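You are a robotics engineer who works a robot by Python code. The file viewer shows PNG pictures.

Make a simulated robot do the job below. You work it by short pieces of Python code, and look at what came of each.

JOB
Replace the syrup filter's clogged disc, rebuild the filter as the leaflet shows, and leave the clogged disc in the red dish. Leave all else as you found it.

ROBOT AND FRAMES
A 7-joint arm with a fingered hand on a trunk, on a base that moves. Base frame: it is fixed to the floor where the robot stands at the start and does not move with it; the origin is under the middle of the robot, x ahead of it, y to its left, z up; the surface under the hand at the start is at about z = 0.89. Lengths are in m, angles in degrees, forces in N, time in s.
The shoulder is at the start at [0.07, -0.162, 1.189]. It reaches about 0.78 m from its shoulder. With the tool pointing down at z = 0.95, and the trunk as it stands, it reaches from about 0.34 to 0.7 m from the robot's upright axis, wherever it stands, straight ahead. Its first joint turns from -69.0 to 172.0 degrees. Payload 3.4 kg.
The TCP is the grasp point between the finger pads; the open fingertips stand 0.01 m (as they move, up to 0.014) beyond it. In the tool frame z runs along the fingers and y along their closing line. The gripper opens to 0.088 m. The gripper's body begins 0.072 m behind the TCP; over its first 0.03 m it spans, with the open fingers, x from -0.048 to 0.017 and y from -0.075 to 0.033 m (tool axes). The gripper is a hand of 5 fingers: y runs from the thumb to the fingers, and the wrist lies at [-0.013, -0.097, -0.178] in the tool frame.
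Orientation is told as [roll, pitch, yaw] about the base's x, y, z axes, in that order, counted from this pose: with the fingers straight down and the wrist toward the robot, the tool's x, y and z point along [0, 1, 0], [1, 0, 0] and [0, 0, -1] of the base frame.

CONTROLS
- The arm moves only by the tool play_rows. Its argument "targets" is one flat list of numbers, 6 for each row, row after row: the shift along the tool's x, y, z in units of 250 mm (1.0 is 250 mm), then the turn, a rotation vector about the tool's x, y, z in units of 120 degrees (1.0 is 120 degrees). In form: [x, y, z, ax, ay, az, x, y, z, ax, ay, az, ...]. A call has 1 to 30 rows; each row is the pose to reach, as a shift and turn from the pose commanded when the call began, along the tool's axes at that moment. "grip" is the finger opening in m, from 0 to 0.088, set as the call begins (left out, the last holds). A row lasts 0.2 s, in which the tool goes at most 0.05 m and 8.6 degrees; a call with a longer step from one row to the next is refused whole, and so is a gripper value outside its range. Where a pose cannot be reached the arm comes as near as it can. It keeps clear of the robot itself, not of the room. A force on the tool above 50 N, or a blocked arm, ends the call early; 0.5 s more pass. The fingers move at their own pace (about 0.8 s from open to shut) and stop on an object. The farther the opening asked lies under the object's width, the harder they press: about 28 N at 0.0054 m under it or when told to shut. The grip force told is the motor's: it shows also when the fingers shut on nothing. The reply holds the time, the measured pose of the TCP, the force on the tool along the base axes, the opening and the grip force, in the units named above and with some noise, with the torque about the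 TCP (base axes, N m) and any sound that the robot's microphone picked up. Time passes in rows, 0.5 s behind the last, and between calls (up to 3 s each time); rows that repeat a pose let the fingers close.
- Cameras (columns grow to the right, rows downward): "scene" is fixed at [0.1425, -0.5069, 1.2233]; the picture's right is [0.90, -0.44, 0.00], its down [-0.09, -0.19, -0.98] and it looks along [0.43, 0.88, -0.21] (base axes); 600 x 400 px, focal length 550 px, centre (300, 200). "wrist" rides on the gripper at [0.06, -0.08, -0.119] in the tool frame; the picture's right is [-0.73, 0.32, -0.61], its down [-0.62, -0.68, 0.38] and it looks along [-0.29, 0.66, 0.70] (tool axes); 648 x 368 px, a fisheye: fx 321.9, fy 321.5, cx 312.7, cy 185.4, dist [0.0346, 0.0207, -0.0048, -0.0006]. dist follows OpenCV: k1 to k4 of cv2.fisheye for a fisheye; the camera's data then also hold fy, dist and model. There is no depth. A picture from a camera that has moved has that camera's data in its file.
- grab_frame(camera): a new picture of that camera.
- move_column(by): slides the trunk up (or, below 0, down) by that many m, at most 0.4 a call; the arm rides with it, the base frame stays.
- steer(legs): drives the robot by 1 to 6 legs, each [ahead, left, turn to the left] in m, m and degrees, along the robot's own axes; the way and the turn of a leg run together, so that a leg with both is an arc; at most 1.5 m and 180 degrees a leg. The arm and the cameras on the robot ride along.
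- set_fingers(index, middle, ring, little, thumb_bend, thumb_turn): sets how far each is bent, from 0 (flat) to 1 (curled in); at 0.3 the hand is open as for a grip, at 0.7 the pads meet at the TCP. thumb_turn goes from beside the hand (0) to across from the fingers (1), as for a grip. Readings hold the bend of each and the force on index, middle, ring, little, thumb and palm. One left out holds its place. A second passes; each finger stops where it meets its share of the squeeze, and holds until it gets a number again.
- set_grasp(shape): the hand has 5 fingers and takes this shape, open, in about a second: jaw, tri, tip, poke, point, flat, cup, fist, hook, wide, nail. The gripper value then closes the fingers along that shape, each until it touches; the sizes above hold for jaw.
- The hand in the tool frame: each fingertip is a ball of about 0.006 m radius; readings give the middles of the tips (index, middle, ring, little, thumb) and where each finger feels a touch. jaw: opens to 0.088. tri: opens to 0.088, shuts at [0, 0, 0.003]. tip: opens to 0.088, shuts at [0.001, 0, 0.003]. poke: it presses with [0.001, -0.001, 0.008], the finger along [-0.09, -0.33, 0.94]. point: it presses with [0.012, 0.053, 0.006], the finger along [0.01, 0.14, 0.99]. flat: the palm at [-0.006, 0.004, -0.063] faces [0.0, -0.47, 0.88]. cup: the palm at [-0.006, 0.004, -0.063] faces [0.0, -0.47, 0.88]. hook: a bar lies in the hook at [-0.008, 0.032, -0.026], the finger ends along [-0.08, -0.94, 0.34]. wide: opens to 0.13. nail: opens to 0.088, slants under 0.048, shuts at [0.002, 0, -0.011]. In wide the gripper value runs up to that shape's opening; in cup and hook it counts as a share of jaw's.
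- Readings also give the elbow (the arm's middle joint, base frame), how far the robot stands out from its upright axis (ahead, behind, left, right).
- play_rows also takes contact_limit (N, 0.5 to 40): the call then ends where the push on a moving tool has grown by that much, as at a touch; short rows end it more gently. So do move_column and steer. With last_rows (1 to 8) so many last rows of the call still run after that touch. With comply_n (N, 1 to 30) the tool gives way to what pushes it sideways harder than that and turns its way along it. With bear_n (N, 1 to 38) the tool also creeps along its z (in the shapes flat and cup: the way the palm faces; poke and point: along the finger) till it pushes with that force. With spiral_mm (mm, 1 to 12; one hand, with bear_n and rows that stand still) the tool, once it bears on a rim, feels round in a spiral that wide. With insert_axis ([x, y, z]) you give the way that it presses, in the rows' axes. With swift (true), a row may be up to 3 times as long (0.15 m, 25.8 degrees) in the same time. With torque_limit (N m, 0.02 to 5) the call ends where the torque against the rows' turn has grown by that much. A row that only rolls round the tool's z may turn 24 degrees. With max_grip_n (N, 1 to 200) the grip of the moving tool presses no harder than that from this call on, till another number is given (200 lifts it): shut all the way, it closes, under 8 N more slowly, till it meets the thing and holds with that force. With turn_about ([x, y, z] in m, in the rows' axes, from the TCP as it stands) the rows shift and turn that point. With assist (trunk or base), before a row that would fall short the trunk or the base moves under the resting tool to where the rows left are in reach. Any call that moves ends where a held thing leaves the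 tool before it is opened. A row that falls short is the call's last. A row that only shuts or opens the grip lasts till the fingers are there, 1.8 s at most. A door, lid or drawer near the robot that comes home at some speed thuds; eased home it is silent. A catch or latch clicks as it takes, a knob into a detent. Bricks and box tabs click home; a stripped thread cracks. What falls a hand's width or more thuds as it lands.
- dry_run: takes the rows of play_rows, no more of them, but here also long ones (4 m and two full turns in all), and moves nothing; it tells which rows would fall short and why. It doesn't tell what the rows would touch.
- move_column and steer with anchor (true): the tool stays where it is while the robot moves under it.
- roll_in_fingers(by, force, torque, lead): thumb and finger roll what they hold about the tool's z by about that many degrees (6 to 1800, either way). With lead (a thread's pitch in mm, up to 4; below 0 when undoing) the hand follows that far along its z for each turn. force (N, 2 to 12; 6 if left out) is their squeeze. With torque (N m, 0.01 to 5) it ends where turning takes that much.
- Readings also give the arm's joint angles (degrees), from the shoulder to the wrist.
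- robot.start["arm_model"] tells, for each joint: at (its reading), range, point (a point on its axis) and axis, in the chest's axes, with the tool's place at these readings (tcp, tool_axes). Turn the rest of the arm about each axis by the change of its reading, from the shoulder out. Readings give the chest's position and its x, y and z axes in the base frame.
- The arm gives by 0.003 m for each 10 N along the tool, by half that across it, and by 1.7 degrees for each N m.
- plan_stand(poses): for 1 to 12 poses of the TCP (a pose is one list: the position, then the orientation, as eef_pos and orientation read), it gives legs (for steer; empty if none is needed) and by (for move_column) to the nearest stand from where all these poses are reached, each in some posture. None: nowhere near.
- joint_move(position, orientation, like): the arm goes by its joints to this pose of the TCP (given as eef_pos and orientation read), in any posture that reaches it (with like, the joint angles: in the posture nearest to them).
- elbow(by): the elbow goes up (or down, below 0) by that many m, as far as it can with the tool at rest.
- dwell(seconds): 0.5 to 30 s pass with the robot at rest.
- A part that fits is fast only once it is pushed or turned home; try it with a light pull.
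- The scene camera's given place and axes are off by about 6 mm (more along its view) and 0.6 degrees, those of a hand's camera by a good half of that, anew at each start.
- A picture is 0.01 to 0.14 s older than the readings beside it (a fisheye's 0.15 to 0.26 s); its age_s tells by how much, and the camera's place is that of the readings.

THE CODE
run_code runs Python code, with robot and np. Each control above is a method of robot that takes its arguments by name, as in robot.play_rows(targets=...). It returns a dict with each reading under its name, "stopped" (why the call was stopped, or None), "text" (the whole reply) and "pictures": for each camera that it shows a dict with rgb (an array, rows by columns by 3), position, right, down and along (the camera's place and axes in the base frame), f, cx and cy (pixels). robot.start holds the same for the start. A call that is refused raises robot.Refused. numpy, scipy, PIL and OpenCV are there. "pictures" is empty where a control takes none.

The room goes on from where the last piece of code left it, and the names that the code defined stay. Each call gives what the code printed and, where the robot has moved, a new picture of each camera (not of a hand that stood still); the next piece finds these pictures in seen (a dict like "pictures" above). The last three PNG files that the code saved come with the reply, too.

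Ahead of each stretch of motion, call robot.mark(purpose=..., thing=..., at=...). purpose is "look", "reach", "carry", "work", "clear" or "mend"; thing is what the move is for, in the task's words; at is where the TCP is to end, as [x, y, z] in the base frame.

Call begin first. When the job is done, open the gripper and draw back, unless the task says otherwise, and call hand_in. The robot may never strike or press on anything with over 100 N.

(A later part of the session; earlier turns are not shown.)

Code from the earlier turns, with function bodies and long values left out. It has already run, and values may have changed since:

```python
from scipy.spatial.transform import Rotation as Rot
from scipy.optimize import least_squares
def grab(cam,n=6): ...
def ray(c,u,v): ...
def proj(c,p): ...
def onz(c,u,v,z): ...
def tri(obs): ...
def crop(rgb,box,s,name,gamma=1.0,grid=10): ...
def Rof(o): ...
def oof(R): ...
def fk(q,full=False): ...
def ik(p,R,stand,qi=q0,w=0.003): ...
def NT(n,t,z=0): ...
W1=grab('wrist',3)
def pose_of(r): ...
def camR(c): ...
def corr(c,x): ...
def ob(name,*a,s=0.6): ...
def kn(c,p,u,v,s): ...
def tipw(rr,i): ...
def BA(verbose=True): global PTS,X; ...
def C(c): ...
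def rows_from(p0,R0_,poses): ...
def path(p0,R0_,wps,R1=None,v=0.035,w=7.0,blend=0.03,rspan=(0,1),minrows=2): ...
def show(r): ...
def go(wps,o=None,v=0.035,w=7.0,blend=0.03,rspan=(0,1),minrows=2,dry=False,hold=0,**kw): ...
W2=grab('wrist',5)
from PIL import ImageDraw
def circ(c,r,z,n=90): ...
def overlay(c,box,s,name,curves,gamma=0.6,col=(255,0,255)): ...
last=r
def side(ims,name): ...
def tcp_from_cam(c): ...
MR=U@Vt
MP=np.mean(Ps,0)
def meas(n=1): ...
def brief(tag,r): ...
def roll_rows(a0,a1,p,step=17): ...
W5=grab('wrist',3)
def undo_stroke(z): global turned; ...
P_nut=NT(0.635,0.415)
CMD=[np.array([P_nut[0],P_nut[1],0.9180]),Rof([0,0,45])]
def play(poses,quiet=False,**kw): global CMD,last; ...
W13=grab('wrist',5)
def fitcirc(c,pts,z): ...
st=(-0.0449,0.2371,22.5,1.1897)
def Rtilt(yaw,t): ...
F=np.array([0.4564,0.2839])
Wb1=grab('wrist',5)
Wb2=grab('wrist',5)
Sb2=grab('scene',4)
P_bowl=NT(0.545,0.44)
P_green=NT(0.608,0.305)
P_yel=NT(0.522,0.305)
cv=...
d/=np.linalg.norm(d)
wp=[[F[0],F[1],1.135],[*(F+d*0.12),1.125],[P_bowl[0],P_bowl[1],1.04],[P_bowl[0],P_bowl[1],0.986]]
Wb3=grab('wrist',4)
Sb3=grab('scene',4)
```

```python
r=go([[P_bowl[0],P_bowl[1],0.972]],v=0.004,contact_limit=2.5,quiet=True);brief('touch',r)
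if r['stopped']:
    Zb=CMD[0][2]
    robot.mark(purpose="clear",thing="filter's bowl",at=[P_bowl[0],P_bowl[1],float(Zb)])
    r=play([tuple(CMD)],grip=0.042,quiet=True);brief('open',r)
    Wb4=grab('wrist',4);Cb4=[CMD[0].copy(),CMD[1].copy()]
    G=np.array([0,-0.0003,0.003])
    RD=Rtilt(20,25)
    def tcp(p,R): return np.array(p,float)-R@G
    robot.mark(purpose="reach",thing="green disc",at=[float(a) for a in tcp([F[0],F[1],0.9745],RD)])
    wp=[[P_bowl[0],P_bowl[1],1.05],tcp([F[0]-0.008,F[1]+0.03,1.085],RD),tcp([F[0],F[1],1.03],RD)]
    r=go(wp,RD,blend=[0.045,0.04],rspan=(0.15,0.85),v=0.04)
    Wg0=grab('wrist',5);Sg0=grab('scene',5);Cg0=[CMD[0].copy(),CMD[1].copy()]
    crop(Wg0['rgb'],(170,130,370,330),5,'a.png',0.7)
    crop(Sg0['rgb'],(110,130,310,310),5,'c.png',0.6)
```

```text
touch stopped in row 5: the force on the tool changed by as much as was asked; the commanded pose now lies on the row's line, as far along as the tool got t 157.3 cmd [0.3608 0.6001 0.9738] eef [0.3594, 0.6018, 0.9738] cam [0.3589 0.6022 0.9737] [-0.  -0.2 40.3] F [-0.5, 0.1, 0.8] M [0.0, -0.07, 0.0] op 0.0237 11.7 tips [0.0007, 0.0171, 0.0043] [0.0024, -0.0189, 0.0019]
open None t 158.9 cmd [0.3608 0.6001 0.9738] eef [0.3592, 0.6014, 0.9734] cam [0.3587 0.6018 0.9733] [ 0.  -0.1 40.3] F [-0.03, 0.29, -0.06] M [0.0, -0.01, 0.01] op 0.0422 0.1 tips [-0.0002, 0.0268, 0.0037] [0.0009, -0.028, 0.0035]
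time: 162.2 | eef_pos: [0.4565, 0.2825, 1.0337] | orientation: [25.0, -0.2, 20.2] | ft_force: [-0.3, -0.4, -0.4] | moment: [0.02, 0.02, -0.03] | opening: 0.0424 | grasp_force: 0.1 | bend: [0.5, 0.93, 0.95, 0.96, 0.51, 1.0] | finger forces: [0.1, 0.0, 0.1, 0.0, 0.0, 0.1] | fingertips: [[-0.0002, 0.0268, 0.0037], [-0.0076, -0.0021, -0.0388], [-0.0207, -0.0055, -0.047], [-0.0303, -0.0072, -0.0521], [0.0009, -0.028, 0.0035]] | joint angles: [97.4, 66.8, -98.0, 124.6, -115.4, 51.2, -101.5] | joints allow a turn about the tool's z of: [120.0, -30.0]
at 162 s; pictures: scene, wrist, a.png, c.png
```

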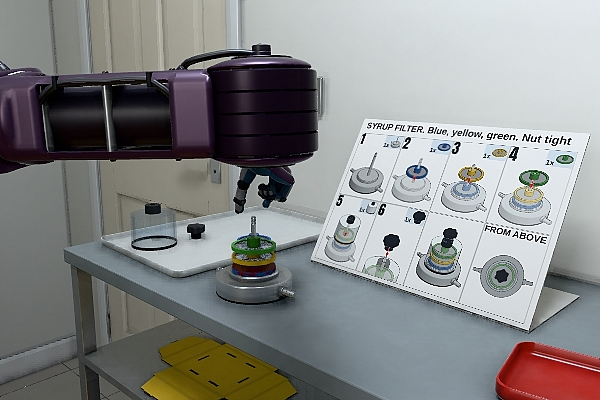

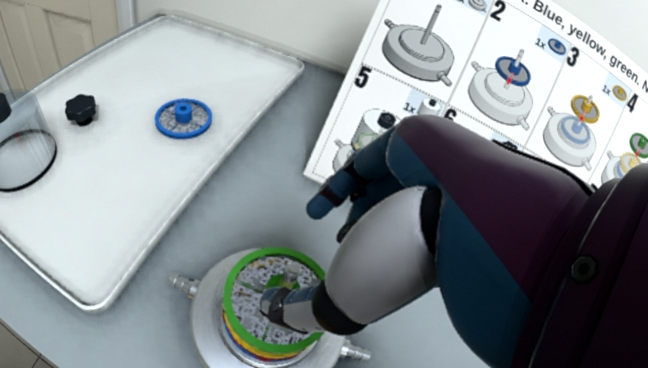

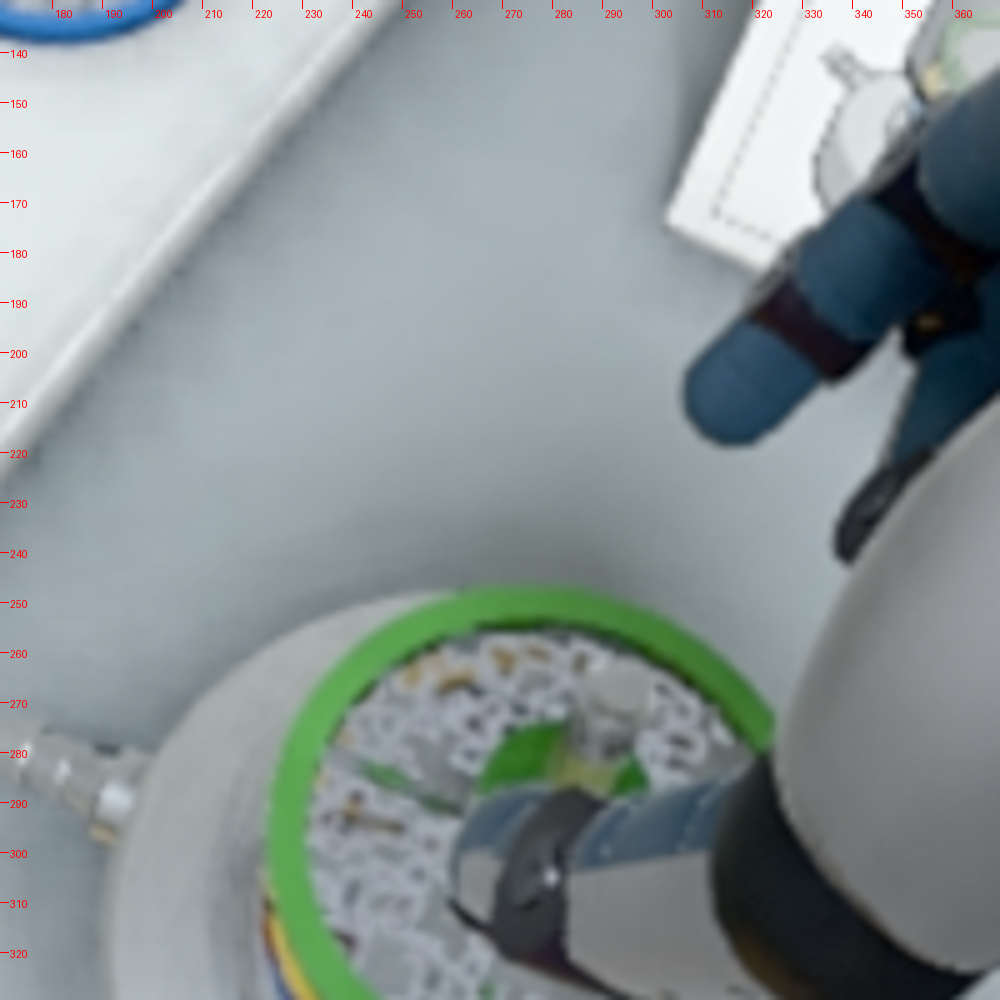

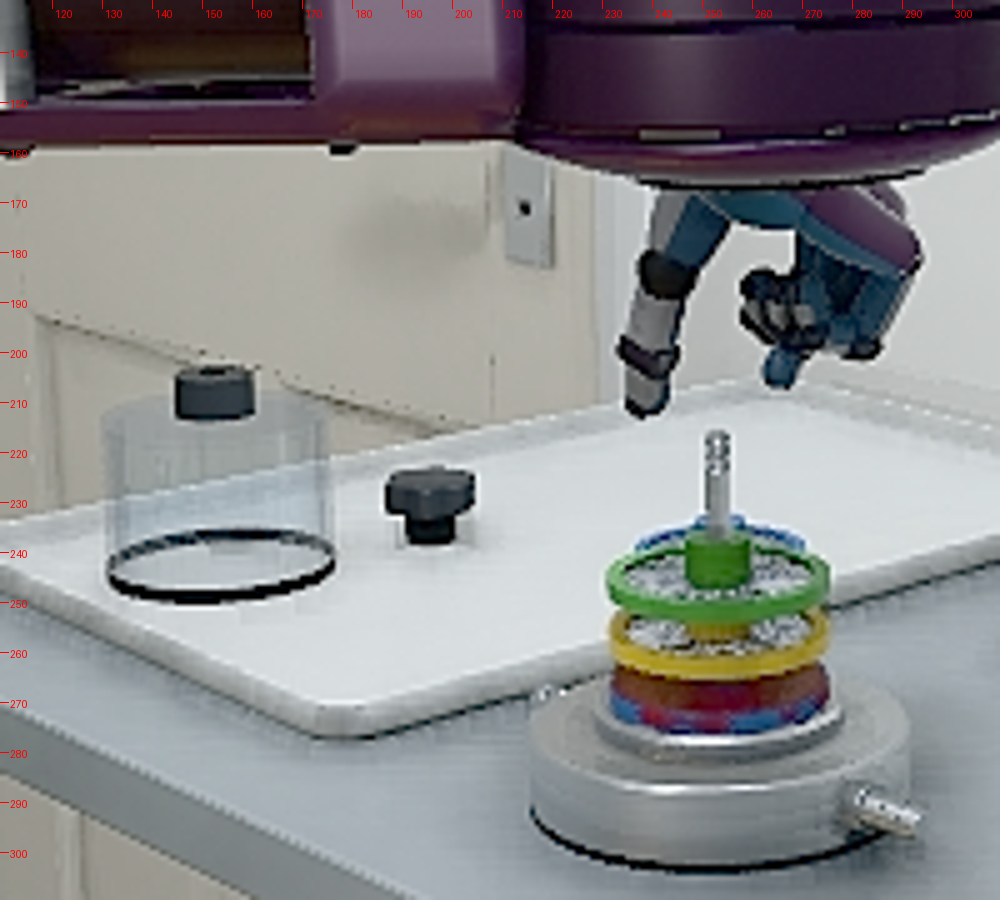

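```python
from scipy.ndimage import map_coordinates, gaussian_filter
def cmdcam(W,cmd):
    c=dict(W);R=cmd[1]@MR;c['position']=cmd[0]+cmd[1]@MP;c['right'],c['down'],c['along']=R.T;return corr(c,X)
def score(rgb,col):
    a=np.clip(np.asarray(rgb,float),0,255);R,G_,B=a[...,0],a[...,1],a[...,2];s=R+G_+B+40
    return {'g':(G_-np.maximum(R,B)),'y':(np.minimum(R,G_)-B),'b':(B-R)}[col]/s*3
DIM=dict(Ro=.036,Ri=.0315,hr=.0055,hm=.0025,Rh=.0105,H=.019)
def disc_edges(x,cpos,D,sel=None):
    R=Rot.from_rotvec([x[3],x[4],0]).as_matrix();o=np.array(x[:3])+[0,0,D['H']]   # tilt about hub top
    out=[];nn=[];S=[]
    for k,(r,h,far,sg,n) in enumerate(((D['Ro'],D['hr'],1,1,120),(D['Ro'],0,0,1,120),(D['Ri'],D['hr'],0,-1,120),(D['Ri'],D['hm'],1,-1,120),(D['Rh'],D['H'],1,1,60),(D['Rh'],D['hm'],0,1,60))):
        a=np.arange(n)*2*np.pi/n;N=np.c_[np.cos(a),np.sin(a),0*a]
        P=(N*r+[0,0,h-D['H']])@R.T+o;Nw=N@R.T
        dd=cpos-P;dd[:,2]=0;f=(Nw*dd).sum(1)/np.linalg.norm(dd,axis=1)
        m=(f<-0.03 if far else f>0.03) if sel is None else sel[k]
        S.append(m);out.append(P[m]);nn.append((Nw*sg)[m])
    return np.vstack(out),np.vstack(nn),S
def fit_disc(c,col,x0,free=(0,1,2,3,4),D=None,rng=(7,4,2.5,2),name=None,fitdim=(),thr=0.12,verbose=True):
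    D=dict(D or DIM);x=np.array(x0,float);sc=gaussian_filter(score(c['rgb'],col),0.6);lum=np.asarray(c['rgb']).mean(2);cp=np.array(c['position'])
    for Rg in rng:
        P,N,S=disc_edges(x,cp,D);uv=proj(c,P)
        T=np.cross(N,[0,0,1.]);tv=proj(c,P+T*1e-4)-uv;nv=np.c_[tv[:,1],-tv[:,0]];nv/=np.linalg.norm(nv,axis=1)[:,None]
        nv*=np.sign((nv*(proj(c,P+N*1e-4)-uv)).sum(1))[:,None]
        ts=np.arange(-Rg,Rg+.01,.1)
        def samp(im,t): 
            q=uv[:,None,:]+nv[:,None,:]*np.asarray(t)[...,None];return map_coordinates(im,[q[...,1],q[...,0]],order=1,mode='nearest')
        g=samp(sc,ts[None]-1)-samp(sc,ts[None]+1);i=g.argmax(1);tb=ts[i]
        ins=samp(sc,tb[:,None]-2.2)[:,0];outs=samp(sc,tb[:,None]+2.5)[:,0];lo=samp(lum,tb[:,None]+2.5)[:,0]
        ok=(g.max(1)>thr)&(i>0)&(i<len(ts)-1)&(ins>0.25)&(outs<0.45*ins)&(lo>45)&(uv[:,0]>3)&(uv[:,0]<644)&(uv[:,1]>3)&(uv[:,1]<364)
        E=uv+nv*tb[:,None]
        def unpack(z):
            y=x.copy();y[list(free)]=z[:len(free)];D2=dict(D)
            for j,k in enumerate(fitdim):D2[k]=z[len(free)+j]
            return y,D2
        def f(z):
            y,D2=unpack(z);return ((proj(c,disc_edges(y,cp,D2,S)[0])-E)*nv).sum(1)[ok]
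        z0=np.r_[x[list(free)],[D[k] for k in fitdim]]
        s=least_squares(f,z0,loss='cauchy',f_scale=0.6,x_scale=np.r_[np.array([1e-3,1e-3,1e-3,.02,.02])[list(free)],[1e-3]*len(fitdim)])
        x,D=unpack(s.x)
    if verbose: print(col,'bottom',x[:3].round(4),'tilt',np.degrees(x[3:]).round(1),'n',ok.sum(),'rms',np.median(np.abs(s.fun)).round(2),{k:round(D[k],4) for k in fitdim})
    if name:
        m=proj(c,x[:3])[0];box=(int(max(0,m[0]-95)),int(max(0,m[1]-95)),int(min(648,m[0]+95)),int(min(368,m[1]+95)))
        im=crop(c['rgb'],box,5,None,0.7);d=ImageDraw.Draw(im)
        for a,b in (proj(c,disc_edges(x,cp,D)[0])-box[:2]+.5)*5: d.ellipse([a-1,b-1,a+1,b+1],fill=(255,0,255))
        for a,b in (E[ok]-box[:2]+.5)*5: d.ellipse([a-1,b-1,a+1,b+1],fill=(255,255,0) if col!='y' else (0,0,255))
        im.save(name)
    return x
cg=cmdcam(Wg0,Cg0)
x=fit_disc(cg,'g',[F[0],F[1],0.961,0,0],free=(0,1),fitdim=('Ro','Ri','hr','hm'),name='a.png')
x=fit_disc(cg,'b',[.5522,.5287,0.8935,0,0],free=(0,1),fitdim=('Ro','Ri','hr','Rh','H'),name='b.png')
x=fit_disc(C(W13),'b',[.5522,.5287,0.8935,0,0],free=(0,1),fitdim=('Ro','Ri','hr','Rh','H'),name='c.png')
x=fit_disc(C(W5),'b',[.5522,.5287,0.8935,0,0],free=(0,1),fitdim=('Ro','Ri','hr','Rh','H'))
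x=fit_disc(C(W2),'b',[.5522,.5287,0.8935,0,0],free=(0,1),fitdim=('Ro','Ri','hr','Rh','H'))
print(onz(cg,292.5,267.5,1.014))
```

```text
g bottom [0.4553 0.2816 0.961 ] tilt [0. 0.] n 206 rms 0.2 {'Ro': np.float64(0.035), 'Ri': np.float64(0.0308), 'hr': np.float64(0.0074), 'hm': np.float64(0.0034)}
b bottom [0.5524 0.5235 0.8935] tilt [0. 0.] n 267 rms 0.2 {'Ro': np.float64(0.0347), 'Ri': np.float64(0.0302), 'hr': np.float64(0.0045), 'Rh': np.float64(0.0097), 'H': np.float64(0.0239)}
b bottom [0.5535 0.5274 0.8935] tilt [0. 0.] n 270 rms 0.2 {'Ro': np.float64(0.035), 'Ri': np.float64(0.0306), 'hr': np.float64(0.0048), 'Rh': np.float64(0.01), 'H': np.float64(0.0251)}
b bottom [0.5534 0.5308 0.8935] tilt [0. 0.] n 267 rms 0.19 {'Ro': np.float64(0.0353), 'Ri': np.float64(0.0308), 'hr': np.float64(0.0044), 'Rh': np.float64(0.0096), 'H': np.float64(0.0218)}
b bottom [0.5525 0.5291 0.8935] tilt [0. 0.] n 260 rms 0.2 {'Ro': np.float64(0.0355), 'Ri': np.float64(0.0308), 'hr': np.float64(0.0048), 'Rh': np.float64(0.0103), 'H': np.float64(0.0178)}
[0.45480087 0.28204943 1.014     ]
at 162 s; pictures: a.png, b.png, c.png
```

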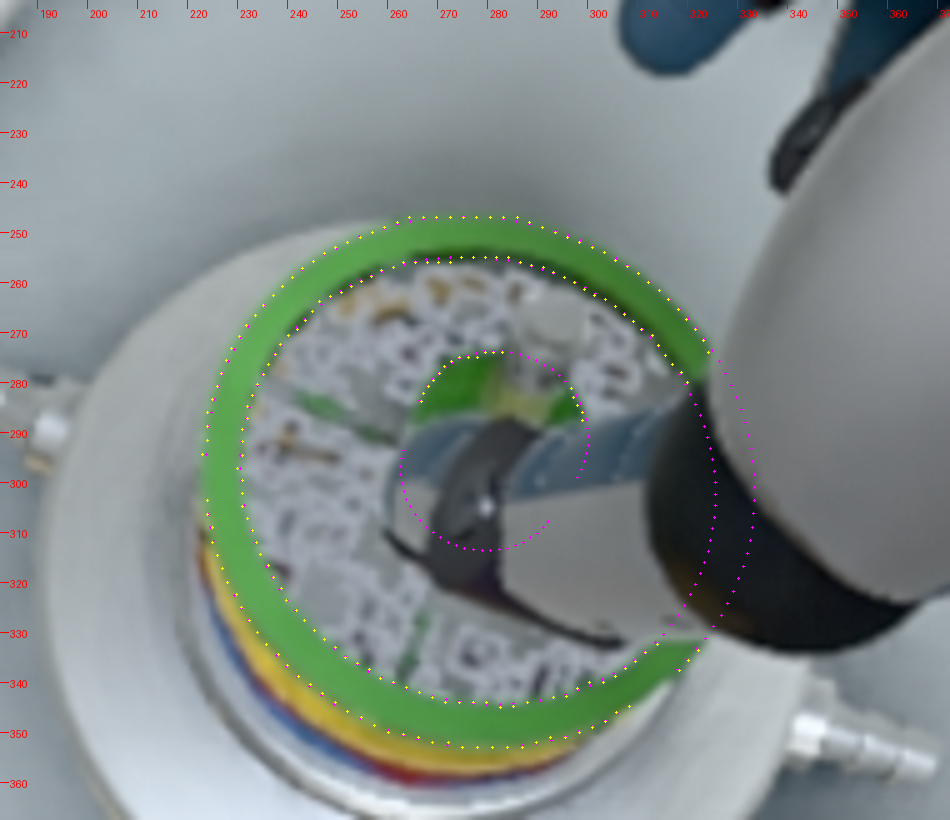

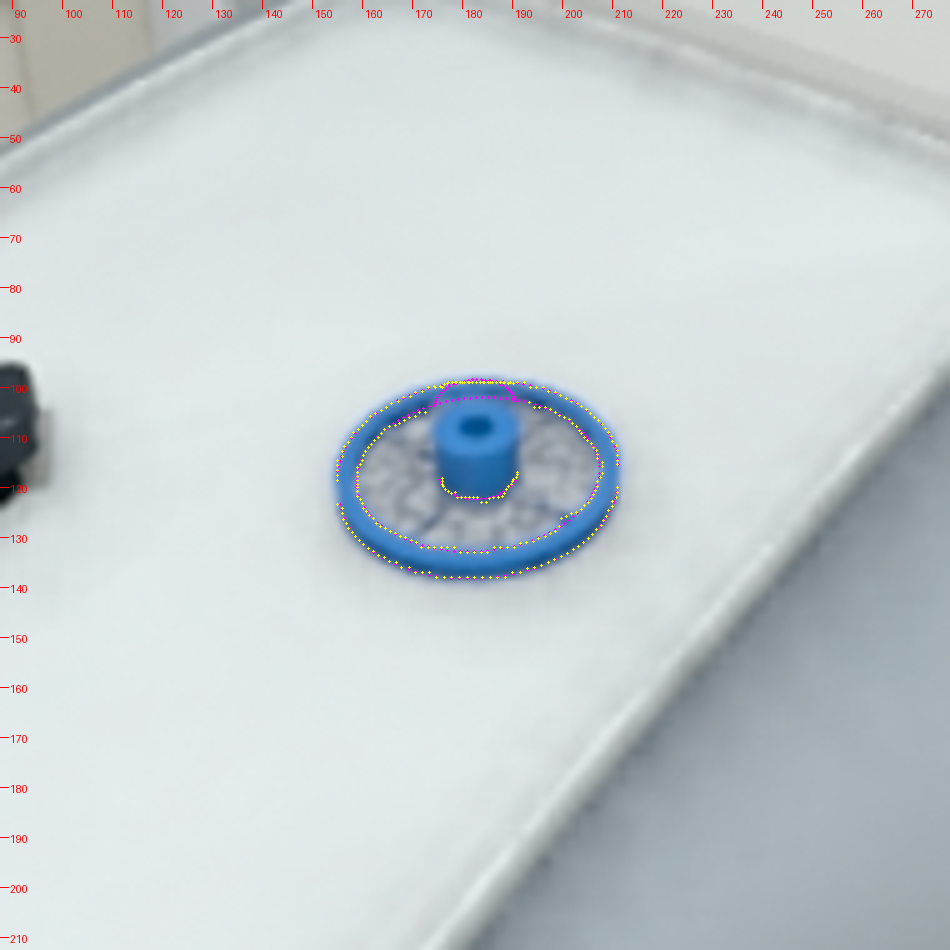

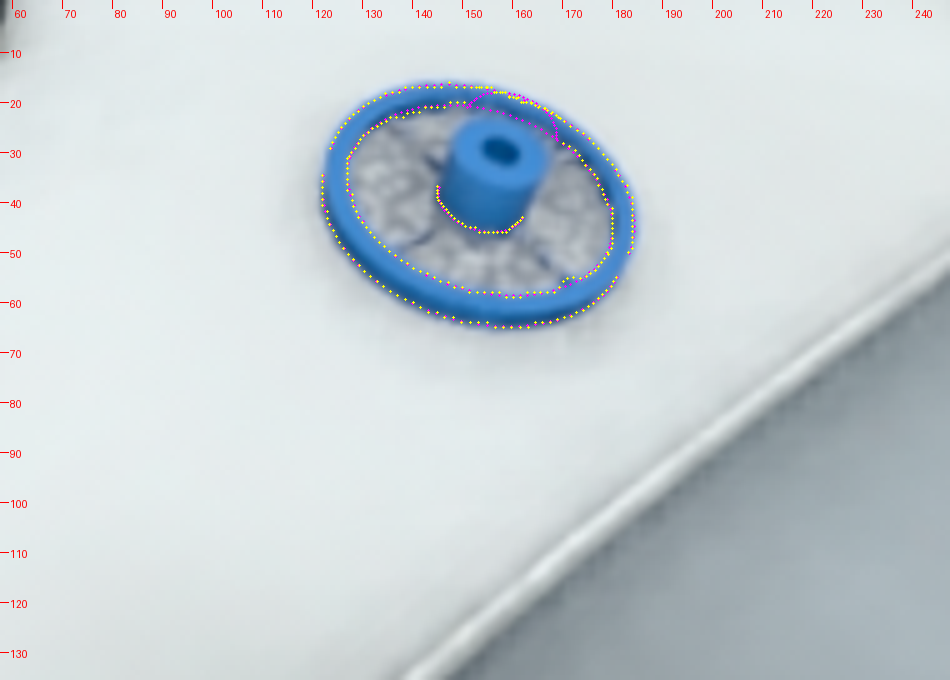

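```python
DIM=dict(Ro=.035,Ri=.0308,hr=.0052,hm=.0025,Rh=.010,H=.0185)
FD=np.array([0.4558,0.2826])
r=go([tcp([*FD,1.005],RD),tcp([*FD,0.975],RD)],v=0.018,grip=0.036,blend=0.01,quiet=True);brief('down',r)
Wg1=grab('wrist',5);Sg1=grab('scene',5);Cg1=[CMD[0].copy(),CMD[1].copy()]
xg1=fit_disc(cmdcam(Wg1,Cg1),'g',[0.4553,0.282,0.962,0,0],name='a.png')
fit_disc(cmdcam(Wg1,Cg1),'g',xg1*[1,1,1,0,0],free=(0,1,2),fitdim=('H','Rh','hr'))
fit_disc(cmdcam(Wg0,Cg0),'g',xg1*[1,1,1,0,0],free=(0,1,2))
crop(Sg1['rgb'],(210,190,310,290),8,'c.png',0.6)
```

```text
down None t 163.4 cmd [0.4565 0.2815 0.9777] eef [0.4556, 0.2817, 0.9792] cam [0.4544 0.2815 0.9784] [24.9 -0.2 20.2] F [0.3, -0.3, 0.1] M [0.02, 0.0, 0.0] op 0.0361 0.0 tips [0.0002, 0.0244, 0.0029] [0.0002, -0.0251, 0.0023]
g bottom [0.4557 0.2833 0.9629] tilt [ 1. -0.] n 162 rms 0.43 {}
g bottom [0.4557 0.2834 0.9626] tilt [ 0. -0.] n 174 rms 0.32 {'H': np.float64(0.0175), 'Rh': np.float64(0.0106), 'hr': np.float64(0.0064)}
g bottom [0.4552 0.2816 0.9628] tilt [ 0. -0.] n 206 rms 0.3 {}
at 163 s; pictures: scene, wrist, a.png, c.png
```

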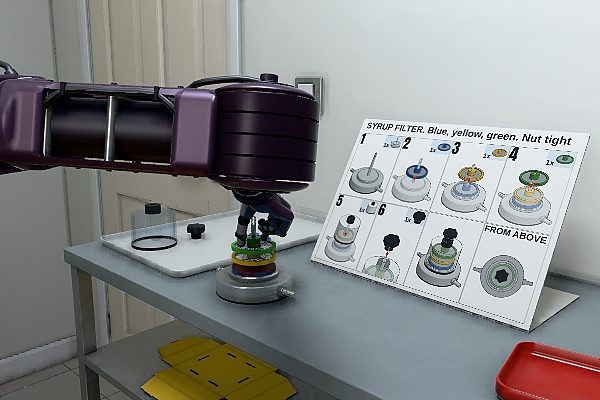

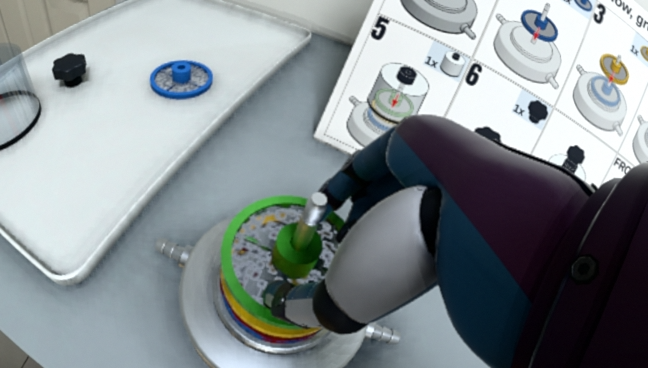

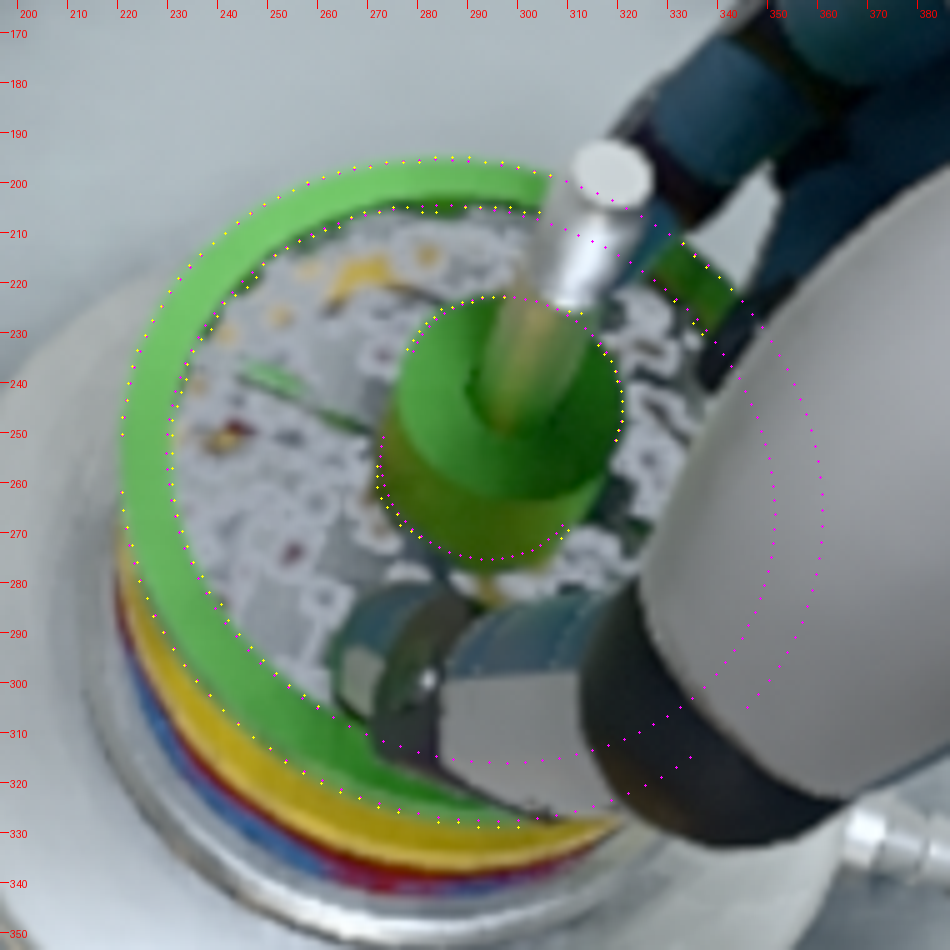

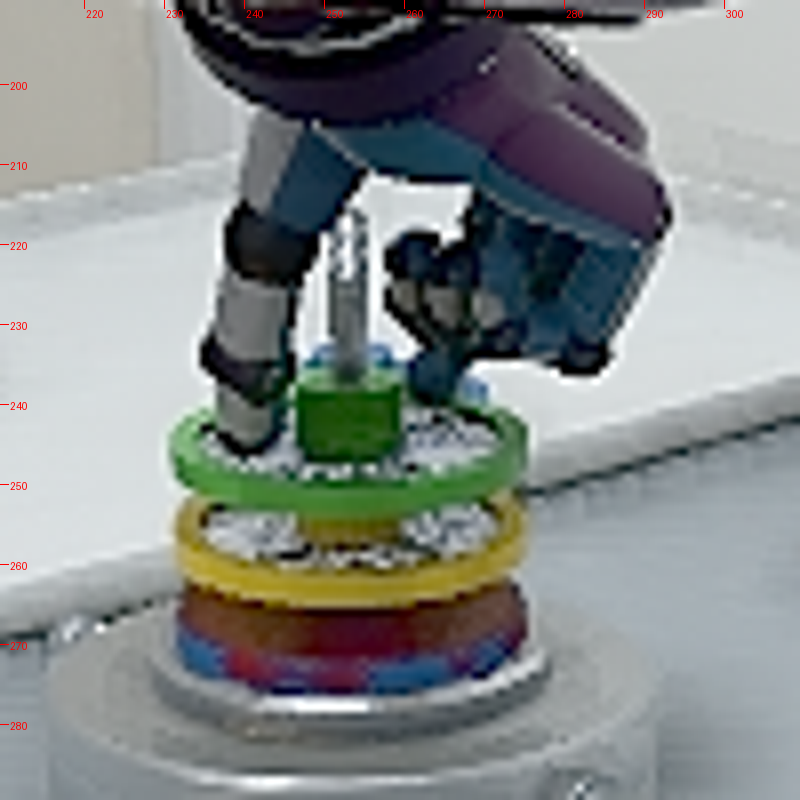

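```python
FD=np.array([0.4558,0.2830])
r=play([(tcp([*FD,0.974],RD),RD)]*5,grip=0,max_grip_n=9)
Wg2=grab('wrist',5);Sg2=grab('scene',5);Cg2=[CMD[0].copy(),CMD[1].copy()]
xg2=fit_disc(cmdcam(Wg2,Cg2),'g',xg1,name='a.png')
crop(Sg2['rgb'],(210,190,310,290),8,'c.png',0.6)
```

```text
time: 164.9 | eef_pos: [0.456, 0.2821, 0.9783] | orientation: [24.8, -0.1, 20.1] | ft_force: [0.6, 0.3, 2.3] | mean force: [0.47, 0.11, 1.22] | moment: [-0.01, 0.03, 0.05] | opening: 0.0174 | grasp_force: 6.3 | bend: [0.61, 0.93, 0.95, 0.97, 0.62, 1.0] | finger forces: [5.5, 0.0, 0.1, 0.0, 5.5, 0.0] | fingertips: [[-0.0007, 0.0146, 0.0027], [-0.007, -0.0037, -0.0399], [-0.0207, -0.0055, -0.047], [-0.0301, -0.006, -0.0532], [0.0003, -0.0152, 0.002]] | touch: [[0.0014, 0.012, 0.0044], -, -, -, [0.0002, -0.012, 0.0038]] | joint angles: [89.0, 66.5, -99.9, 123.8, -126.4, 46.0, -97.1] | joints allow a turn about the tool's z of: [140.0, -20.0]
g bottom [0.4554 0.2836 0.9625] tilt [ 0.7 -0. ] n 180 rms 0.41 {}
at 165 s; pictures: scene, wrist, a.png, c.png
```

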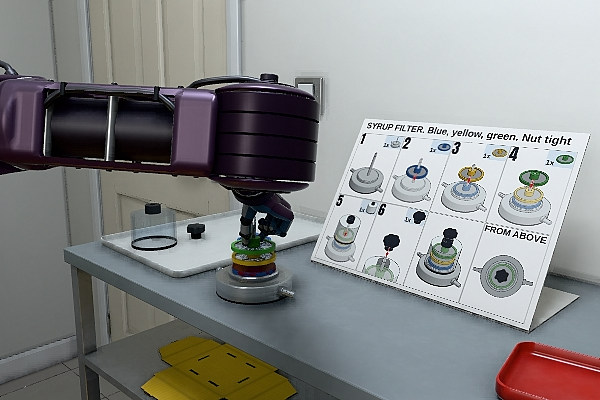

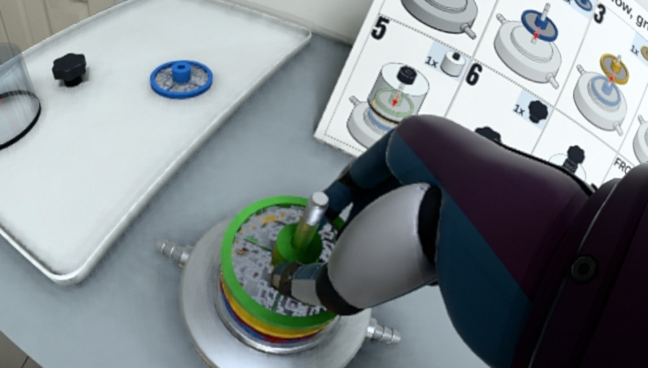

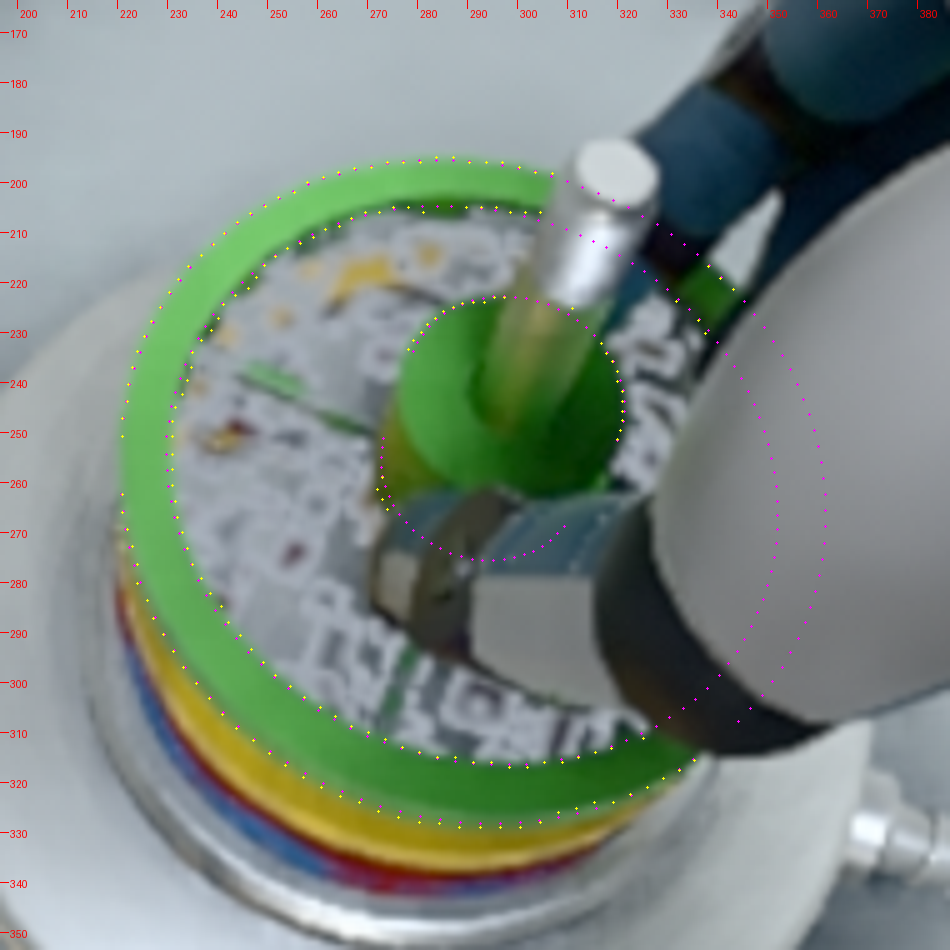

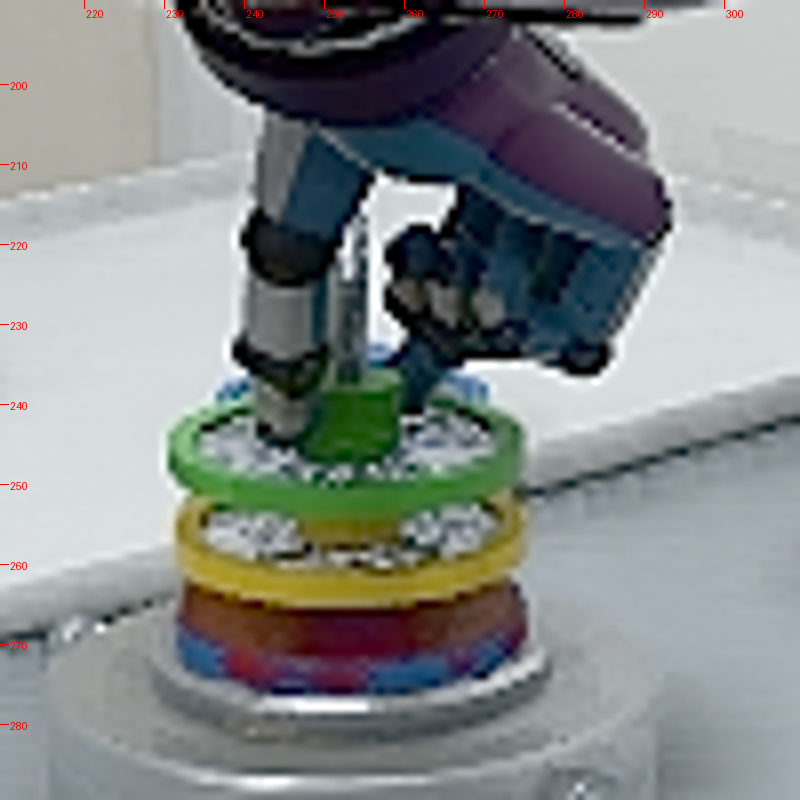

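```python
robot.mark(purpose="carry",thing="green disc, to the tray",at=[float(a) for a in tcp([P_green[0],P_green[1],0.906],Rtilt(30,25))])
r=go([tcp([0.4555,0.2820,1.04],RD)],v=0.012,hold=1)
Wg3=grab('wrist',5);Sg3=grab('scene',5);Cg3=[CMD[0].copy(),CMD[1].copy()]
xg3=fit_disc(cmdcam(Wg3,Cg3),'g',[0.4555,0.282,1.028,0,0],name='a.png')
crop(Sg3['rgb'],(210,170,310,290),8,'c.png',0.6)
```

```text
time: 166.8 | eef_pos: [0.4549, 0.2807, 1.0428] | orientation: [24.8, -0.1, 20.1] | ft_force: [-1.0, 1.1, -0.7] | moment: [0.01, 0.01, 0.01] | opening: 0.0179 | grasp_force: 4.1 | bend: [0.61, 0.98, 1.0, 1.0, 0.62, 1.0] | finger forces: [3.7, 0.0, 0.0, 0.0, 4.0, 0.0] | fingertips: [[-0.0001, 0.0151, 0.0036], [-0.0069, -0.0019, -0.0457], [-0.0214, -0.0049, -0.052], [-0.031, -0.0052, -0.0569], [0.0005, -0.0153, 0.0019]] | touch: [[0.0012, 0.0111, 0.0044], -, -, -, [-0.0006, -0.012, 0.0026]] | joint angles: [97.0, 67.2, -95.2, 124.8, -113.4, 53.2, -102.7] | joints allow a turn about the tool's z of: [120.0, -30.0]
g bottom [0.4543 0.2824 1.0287] tilt [-0.3  0.1] n 181 rms 0.38 {}
at 167 s; pictures: scene, wrist, a.png, c.png
```

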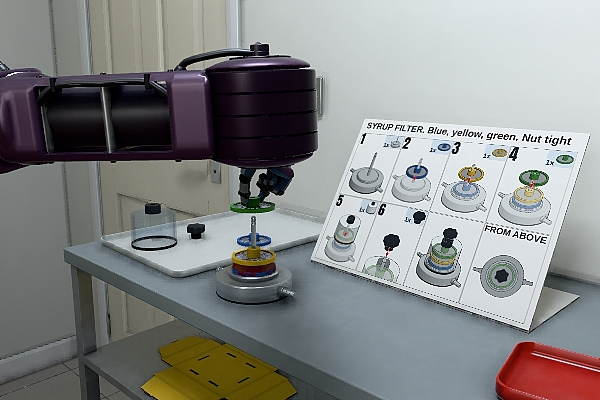

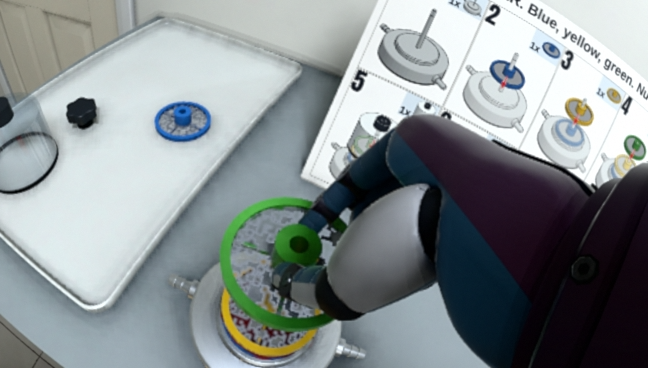

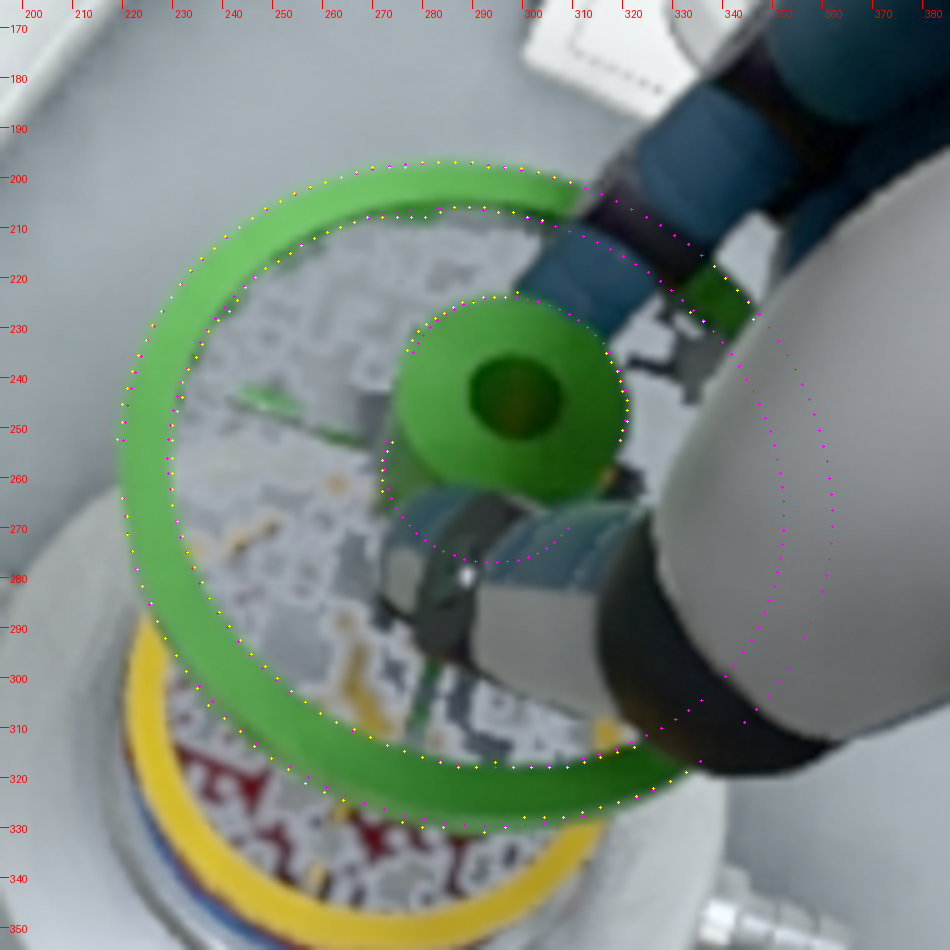

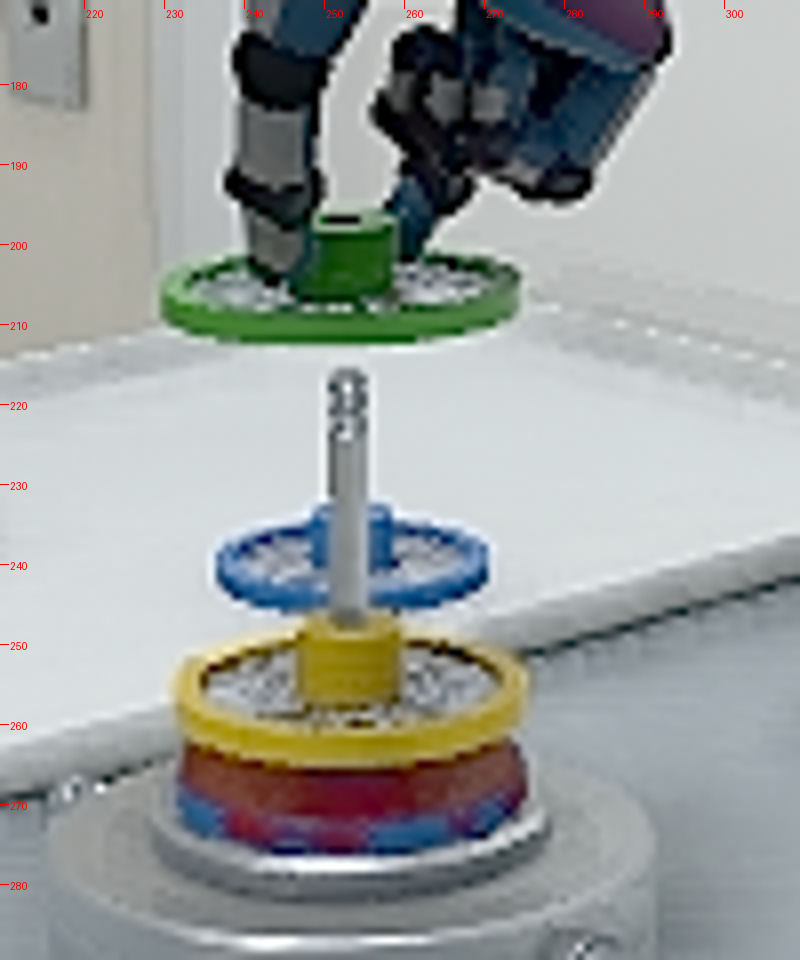

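```python
def armpts(p,R,qi):
    q,e,er=ik(p,R,st,qi);_,_,pts=fk(q,True);Rb=Rot.from_euler('z',st[2],degrees=True).as_matrix()
    return q,e,[Rb@a+[st[0],st[1],st[3]] for a in pts]
def segd(a,b,p):
    t=np.clip((p-a)@(b-a)/((b-a)@(b-a)),0,1);return np.linalg.norm(a+t*(b-a)-p)
rod=np.array([.456,.284,1.014])
print(last['elbow'])
for nm,p in (('green',P_green),('yel',P_yel),('blue',np.array([.5524,.528,0]))):
    for y in (15,25,35):
        R=Rtilt(y,25);q,e,pts=armpts(tcp([p[0],p[1],.906],R),R,np.array(last['joint angles']))
        print(nm,y,q.round(),round(e*1000),'elbow',pts[3].round(2),'wrist',pts[5].round(2),'forearm-rod',round(min(segd(pts[3],pts[4],rod),segd(pts[4],pts[5],rod),segd(pts[5],pts[6],rod)),3))
```

```text
[0.3195, -0.0837, 1.2014]
green 15 [  81.   24. -102.   93. -142.   52.  -73.] 0 elbow [0.39 0.13 1.14] wrist [0.4  0.39 1.06] forearm-rod 0.092
green 25 [  77.   26.  -95.   91. -135.   46.  -91.] 0 elbow [0.38 0.12 1.12] wrist [0.42 0.37 1.06] forearm-rod 0.079
green 35 [  77.   27.  -95.   87. -123.   39. -110.] 0 elbow [0.38 0.12 1.12] wrist [0.44 0.37 1.06] forearm-rod 0.071
yel 15 [  85.   26. -110.  115. -151.   63.  -54.] 0 elbow [0.39 0.12 1.15] wrist [0.31 0.36 1.06] forearm-rod 0.133
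yel 25 [  76.   31.  -99.  113. -148.   57.  -75.] 0 elbow [0.38 0.09 1.12] wrist [0.34 0.35 1.06] forearm-rod 0.118
yel 35 [  71.   33.  -92.  110. -140.   51.  -94.] 0 elbow [0.38 0.08 1.1 ] wrist [0.36 0.34 1.06] forearm-rod 0.105
blue 15 [  80.   14.  -99.   62. -124.   39.  -97.] 0 elbow [0.38 0.19 1.13] wrist [0.48 0.42 1.06] forearm-rod 0.085
blue 25 [  79.   14.  -97.   57. -110.   35. -120.] 0 elbow [0.38 0.19 1.13] wrist [0.5  0.41 1.06] forearm-rod 0.08
blue 35 [  76.   13.  -89.   50.  -94.   36. -149.] 0 elbow [0.37 0.19 1.12] wrist [0.52 0.4  1.06] forearm-rod 0.074
at 167 s; pictures: none, as the robot has not moved
```

```python
RG=Rtilt(10,25)
robot.mark(purpose="carry",thing="green disc, to the tray",at=[float(a) for a in tcp([P_green[0],P_green[1],0.906],RG)])
wp=[tcp([0.458,0.36,1.05],RG),tcp([P_green[0],P_green[1],0.99],RG),tcp([P_green[0],P_green[1],0.935],RG)]
go(wp,RG,dry=True,blend=[0.05,0.04])
r=go(wp,RG,blend=[0.05,0.04],v=0.03)
def rodclear(r):
    _,_,pts=fk(np.array(r['joint angles']),True);Rb=np.array(r['chest axes']).T
    pts=[Rb@a+r['chest position'] for a in pts]
    return round(min(segd(pts[3],pts[4],rod),segd(pts[4],pts[5],rod),segd(pts[5],pts[6],rod)),3),r['elbow']
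print(rodclear(r))
```

```text
10 every row is in reach
fingertips at the last pose, as now bent (base frame): [[0.48, 0.499, 0.935], [0.467, 0.468, 0.977], [0.468, 0.453, 0.977], [0.47, 0.442, 0.977], [0.451, 0.493, 0.937]]
time: 169.6 | eef_pos: [0.4675, 0.4949, 0.9388] | orientation: [25.0, 0.0, 10.4] | ft_force: [0.4, 0.4, -0.1] | moment: [0.03, 0.0, -0.01] | opening: 0.0182 | grasp_force: 3.9 | bend: [0.62, 0.99, 1.0, 1.0, 0.62, 1.0] | finger forces: [3.5, 0.1, 0.0, 0.1, 3.7, 0.0] | fingertips: [[0.0, 0.0137, 0.0028], [-0.0071, -0.0034, -0.0473], [-0.0213, -0.0043, -0.0536], [-0.0307, -0.0044, -0.0578], [0.0005, -0.0153, 0.0019]] | touch: [[0.0008, 0.0112, 0.0039], -, -, -, [-0.0006, -0.0111, 0.0023]] | joint angles: [84.6, 23.5, -100.0, 96.8, -138.9, 59.5, -69.0] | joints allow a turn about the tool's z of: [90.0, -130.0]
(np.float64(0.117), [0.3876, 0.1342, 1.149])
at 170 s; pictures: scene, wrist
```

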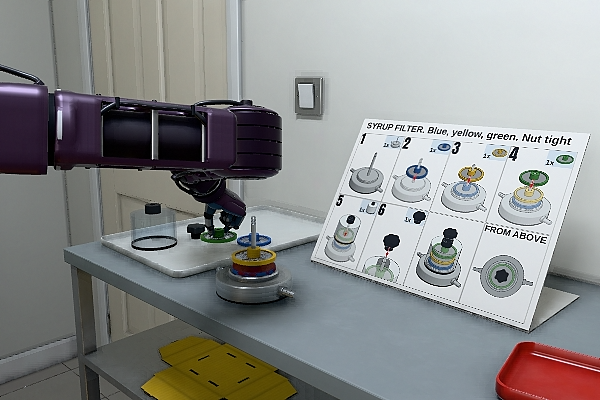

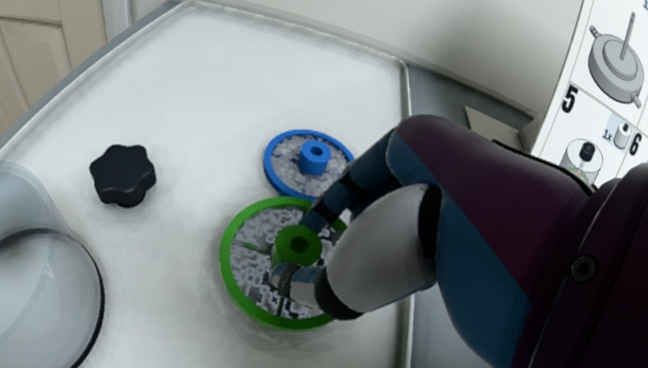

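```python
Wg4=grab('wrist',4);Cg4=[CMD[0].copy(),CMD[1].copy()]
fit_disc(cmdcam(Wg4,Cg4),'g',[P_green[0],P_green[1],0.9237,0,0])
xb_t=fit_disc(cmdcam(Wg4,Cg4),'b',[0.552,0.528,0.894,0,0],free=(0,1,2))
r=go([tcp([P_green[0],P_green[1],0.901],RG)],v=0.006,contact_limit=2.0,quiet=True);brief('touch',r)
if r['stopped']:
    robot.mark(purpose="clear",thing="green disc",at=[float(a) for a in CMD[0]])
    r=play([tuple(CMD)],grip=0.036,quiet=True);brief('open',r);print(rodclear(r))
    Wg5=grab('wrist',5);Cg5=[CMD[0].copy(),CMD[1].copy()]
    xg5=fit_disc(cmdcam(Wg5,Cg5),'g',[P_green[0],P_green[1],0.894,0,0],name='a.png')
```

```text
g bottom [0.4652 0.4953 0.9233] tilt [ 1.3 -0.4] n 173 rms 0.4 {}
b bottom [0.5519 0.5265 0.8953] tilt [0. 0.] n 209 rms 0.3 {}
touch stopped in row 8: the force on the tool changed by as much as was asked; the commanded pose now lies on the row's line, as far along as the tool got t 171.8 cmd [0.4668 0.4937 0.9105] eef [0.4663, 0.4948, 0.9101] cam [0.4657 0.4947 0.9109] [25.1  0.  10.4] F [-0.3, -0.1, 0.3] M [-0.01, 0.0, 0.01] op 0.0175 5.5 tips [-0.0009, 0.0141, 0.0035] [-0.0002, -0.0151, 0.0022]
open None t 173.3 cmd [0.4668 0.4937 0.9105] eef [0.4664, 0.4948, 0.9101] cam [0.4659 0.4946 0.9109] [25.1  0.  10.4] F [0.06, 0.03, 0.01] M [0.04, 0.0, -0.03] op 0.036 0.1 tips [-0.0004, 0.0243, 0.0035] [-0.0001, -0.0247, 0.002]
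(np.float64(0.098), [0.384, 0.1399, 1.1299])
g bottom [0.4647 0.4948 0.897 ] tilt [ 0.3 -0.7] n 159 rms 0.31 {}
at 173 s; pictures: scene, wrist, a.png
```

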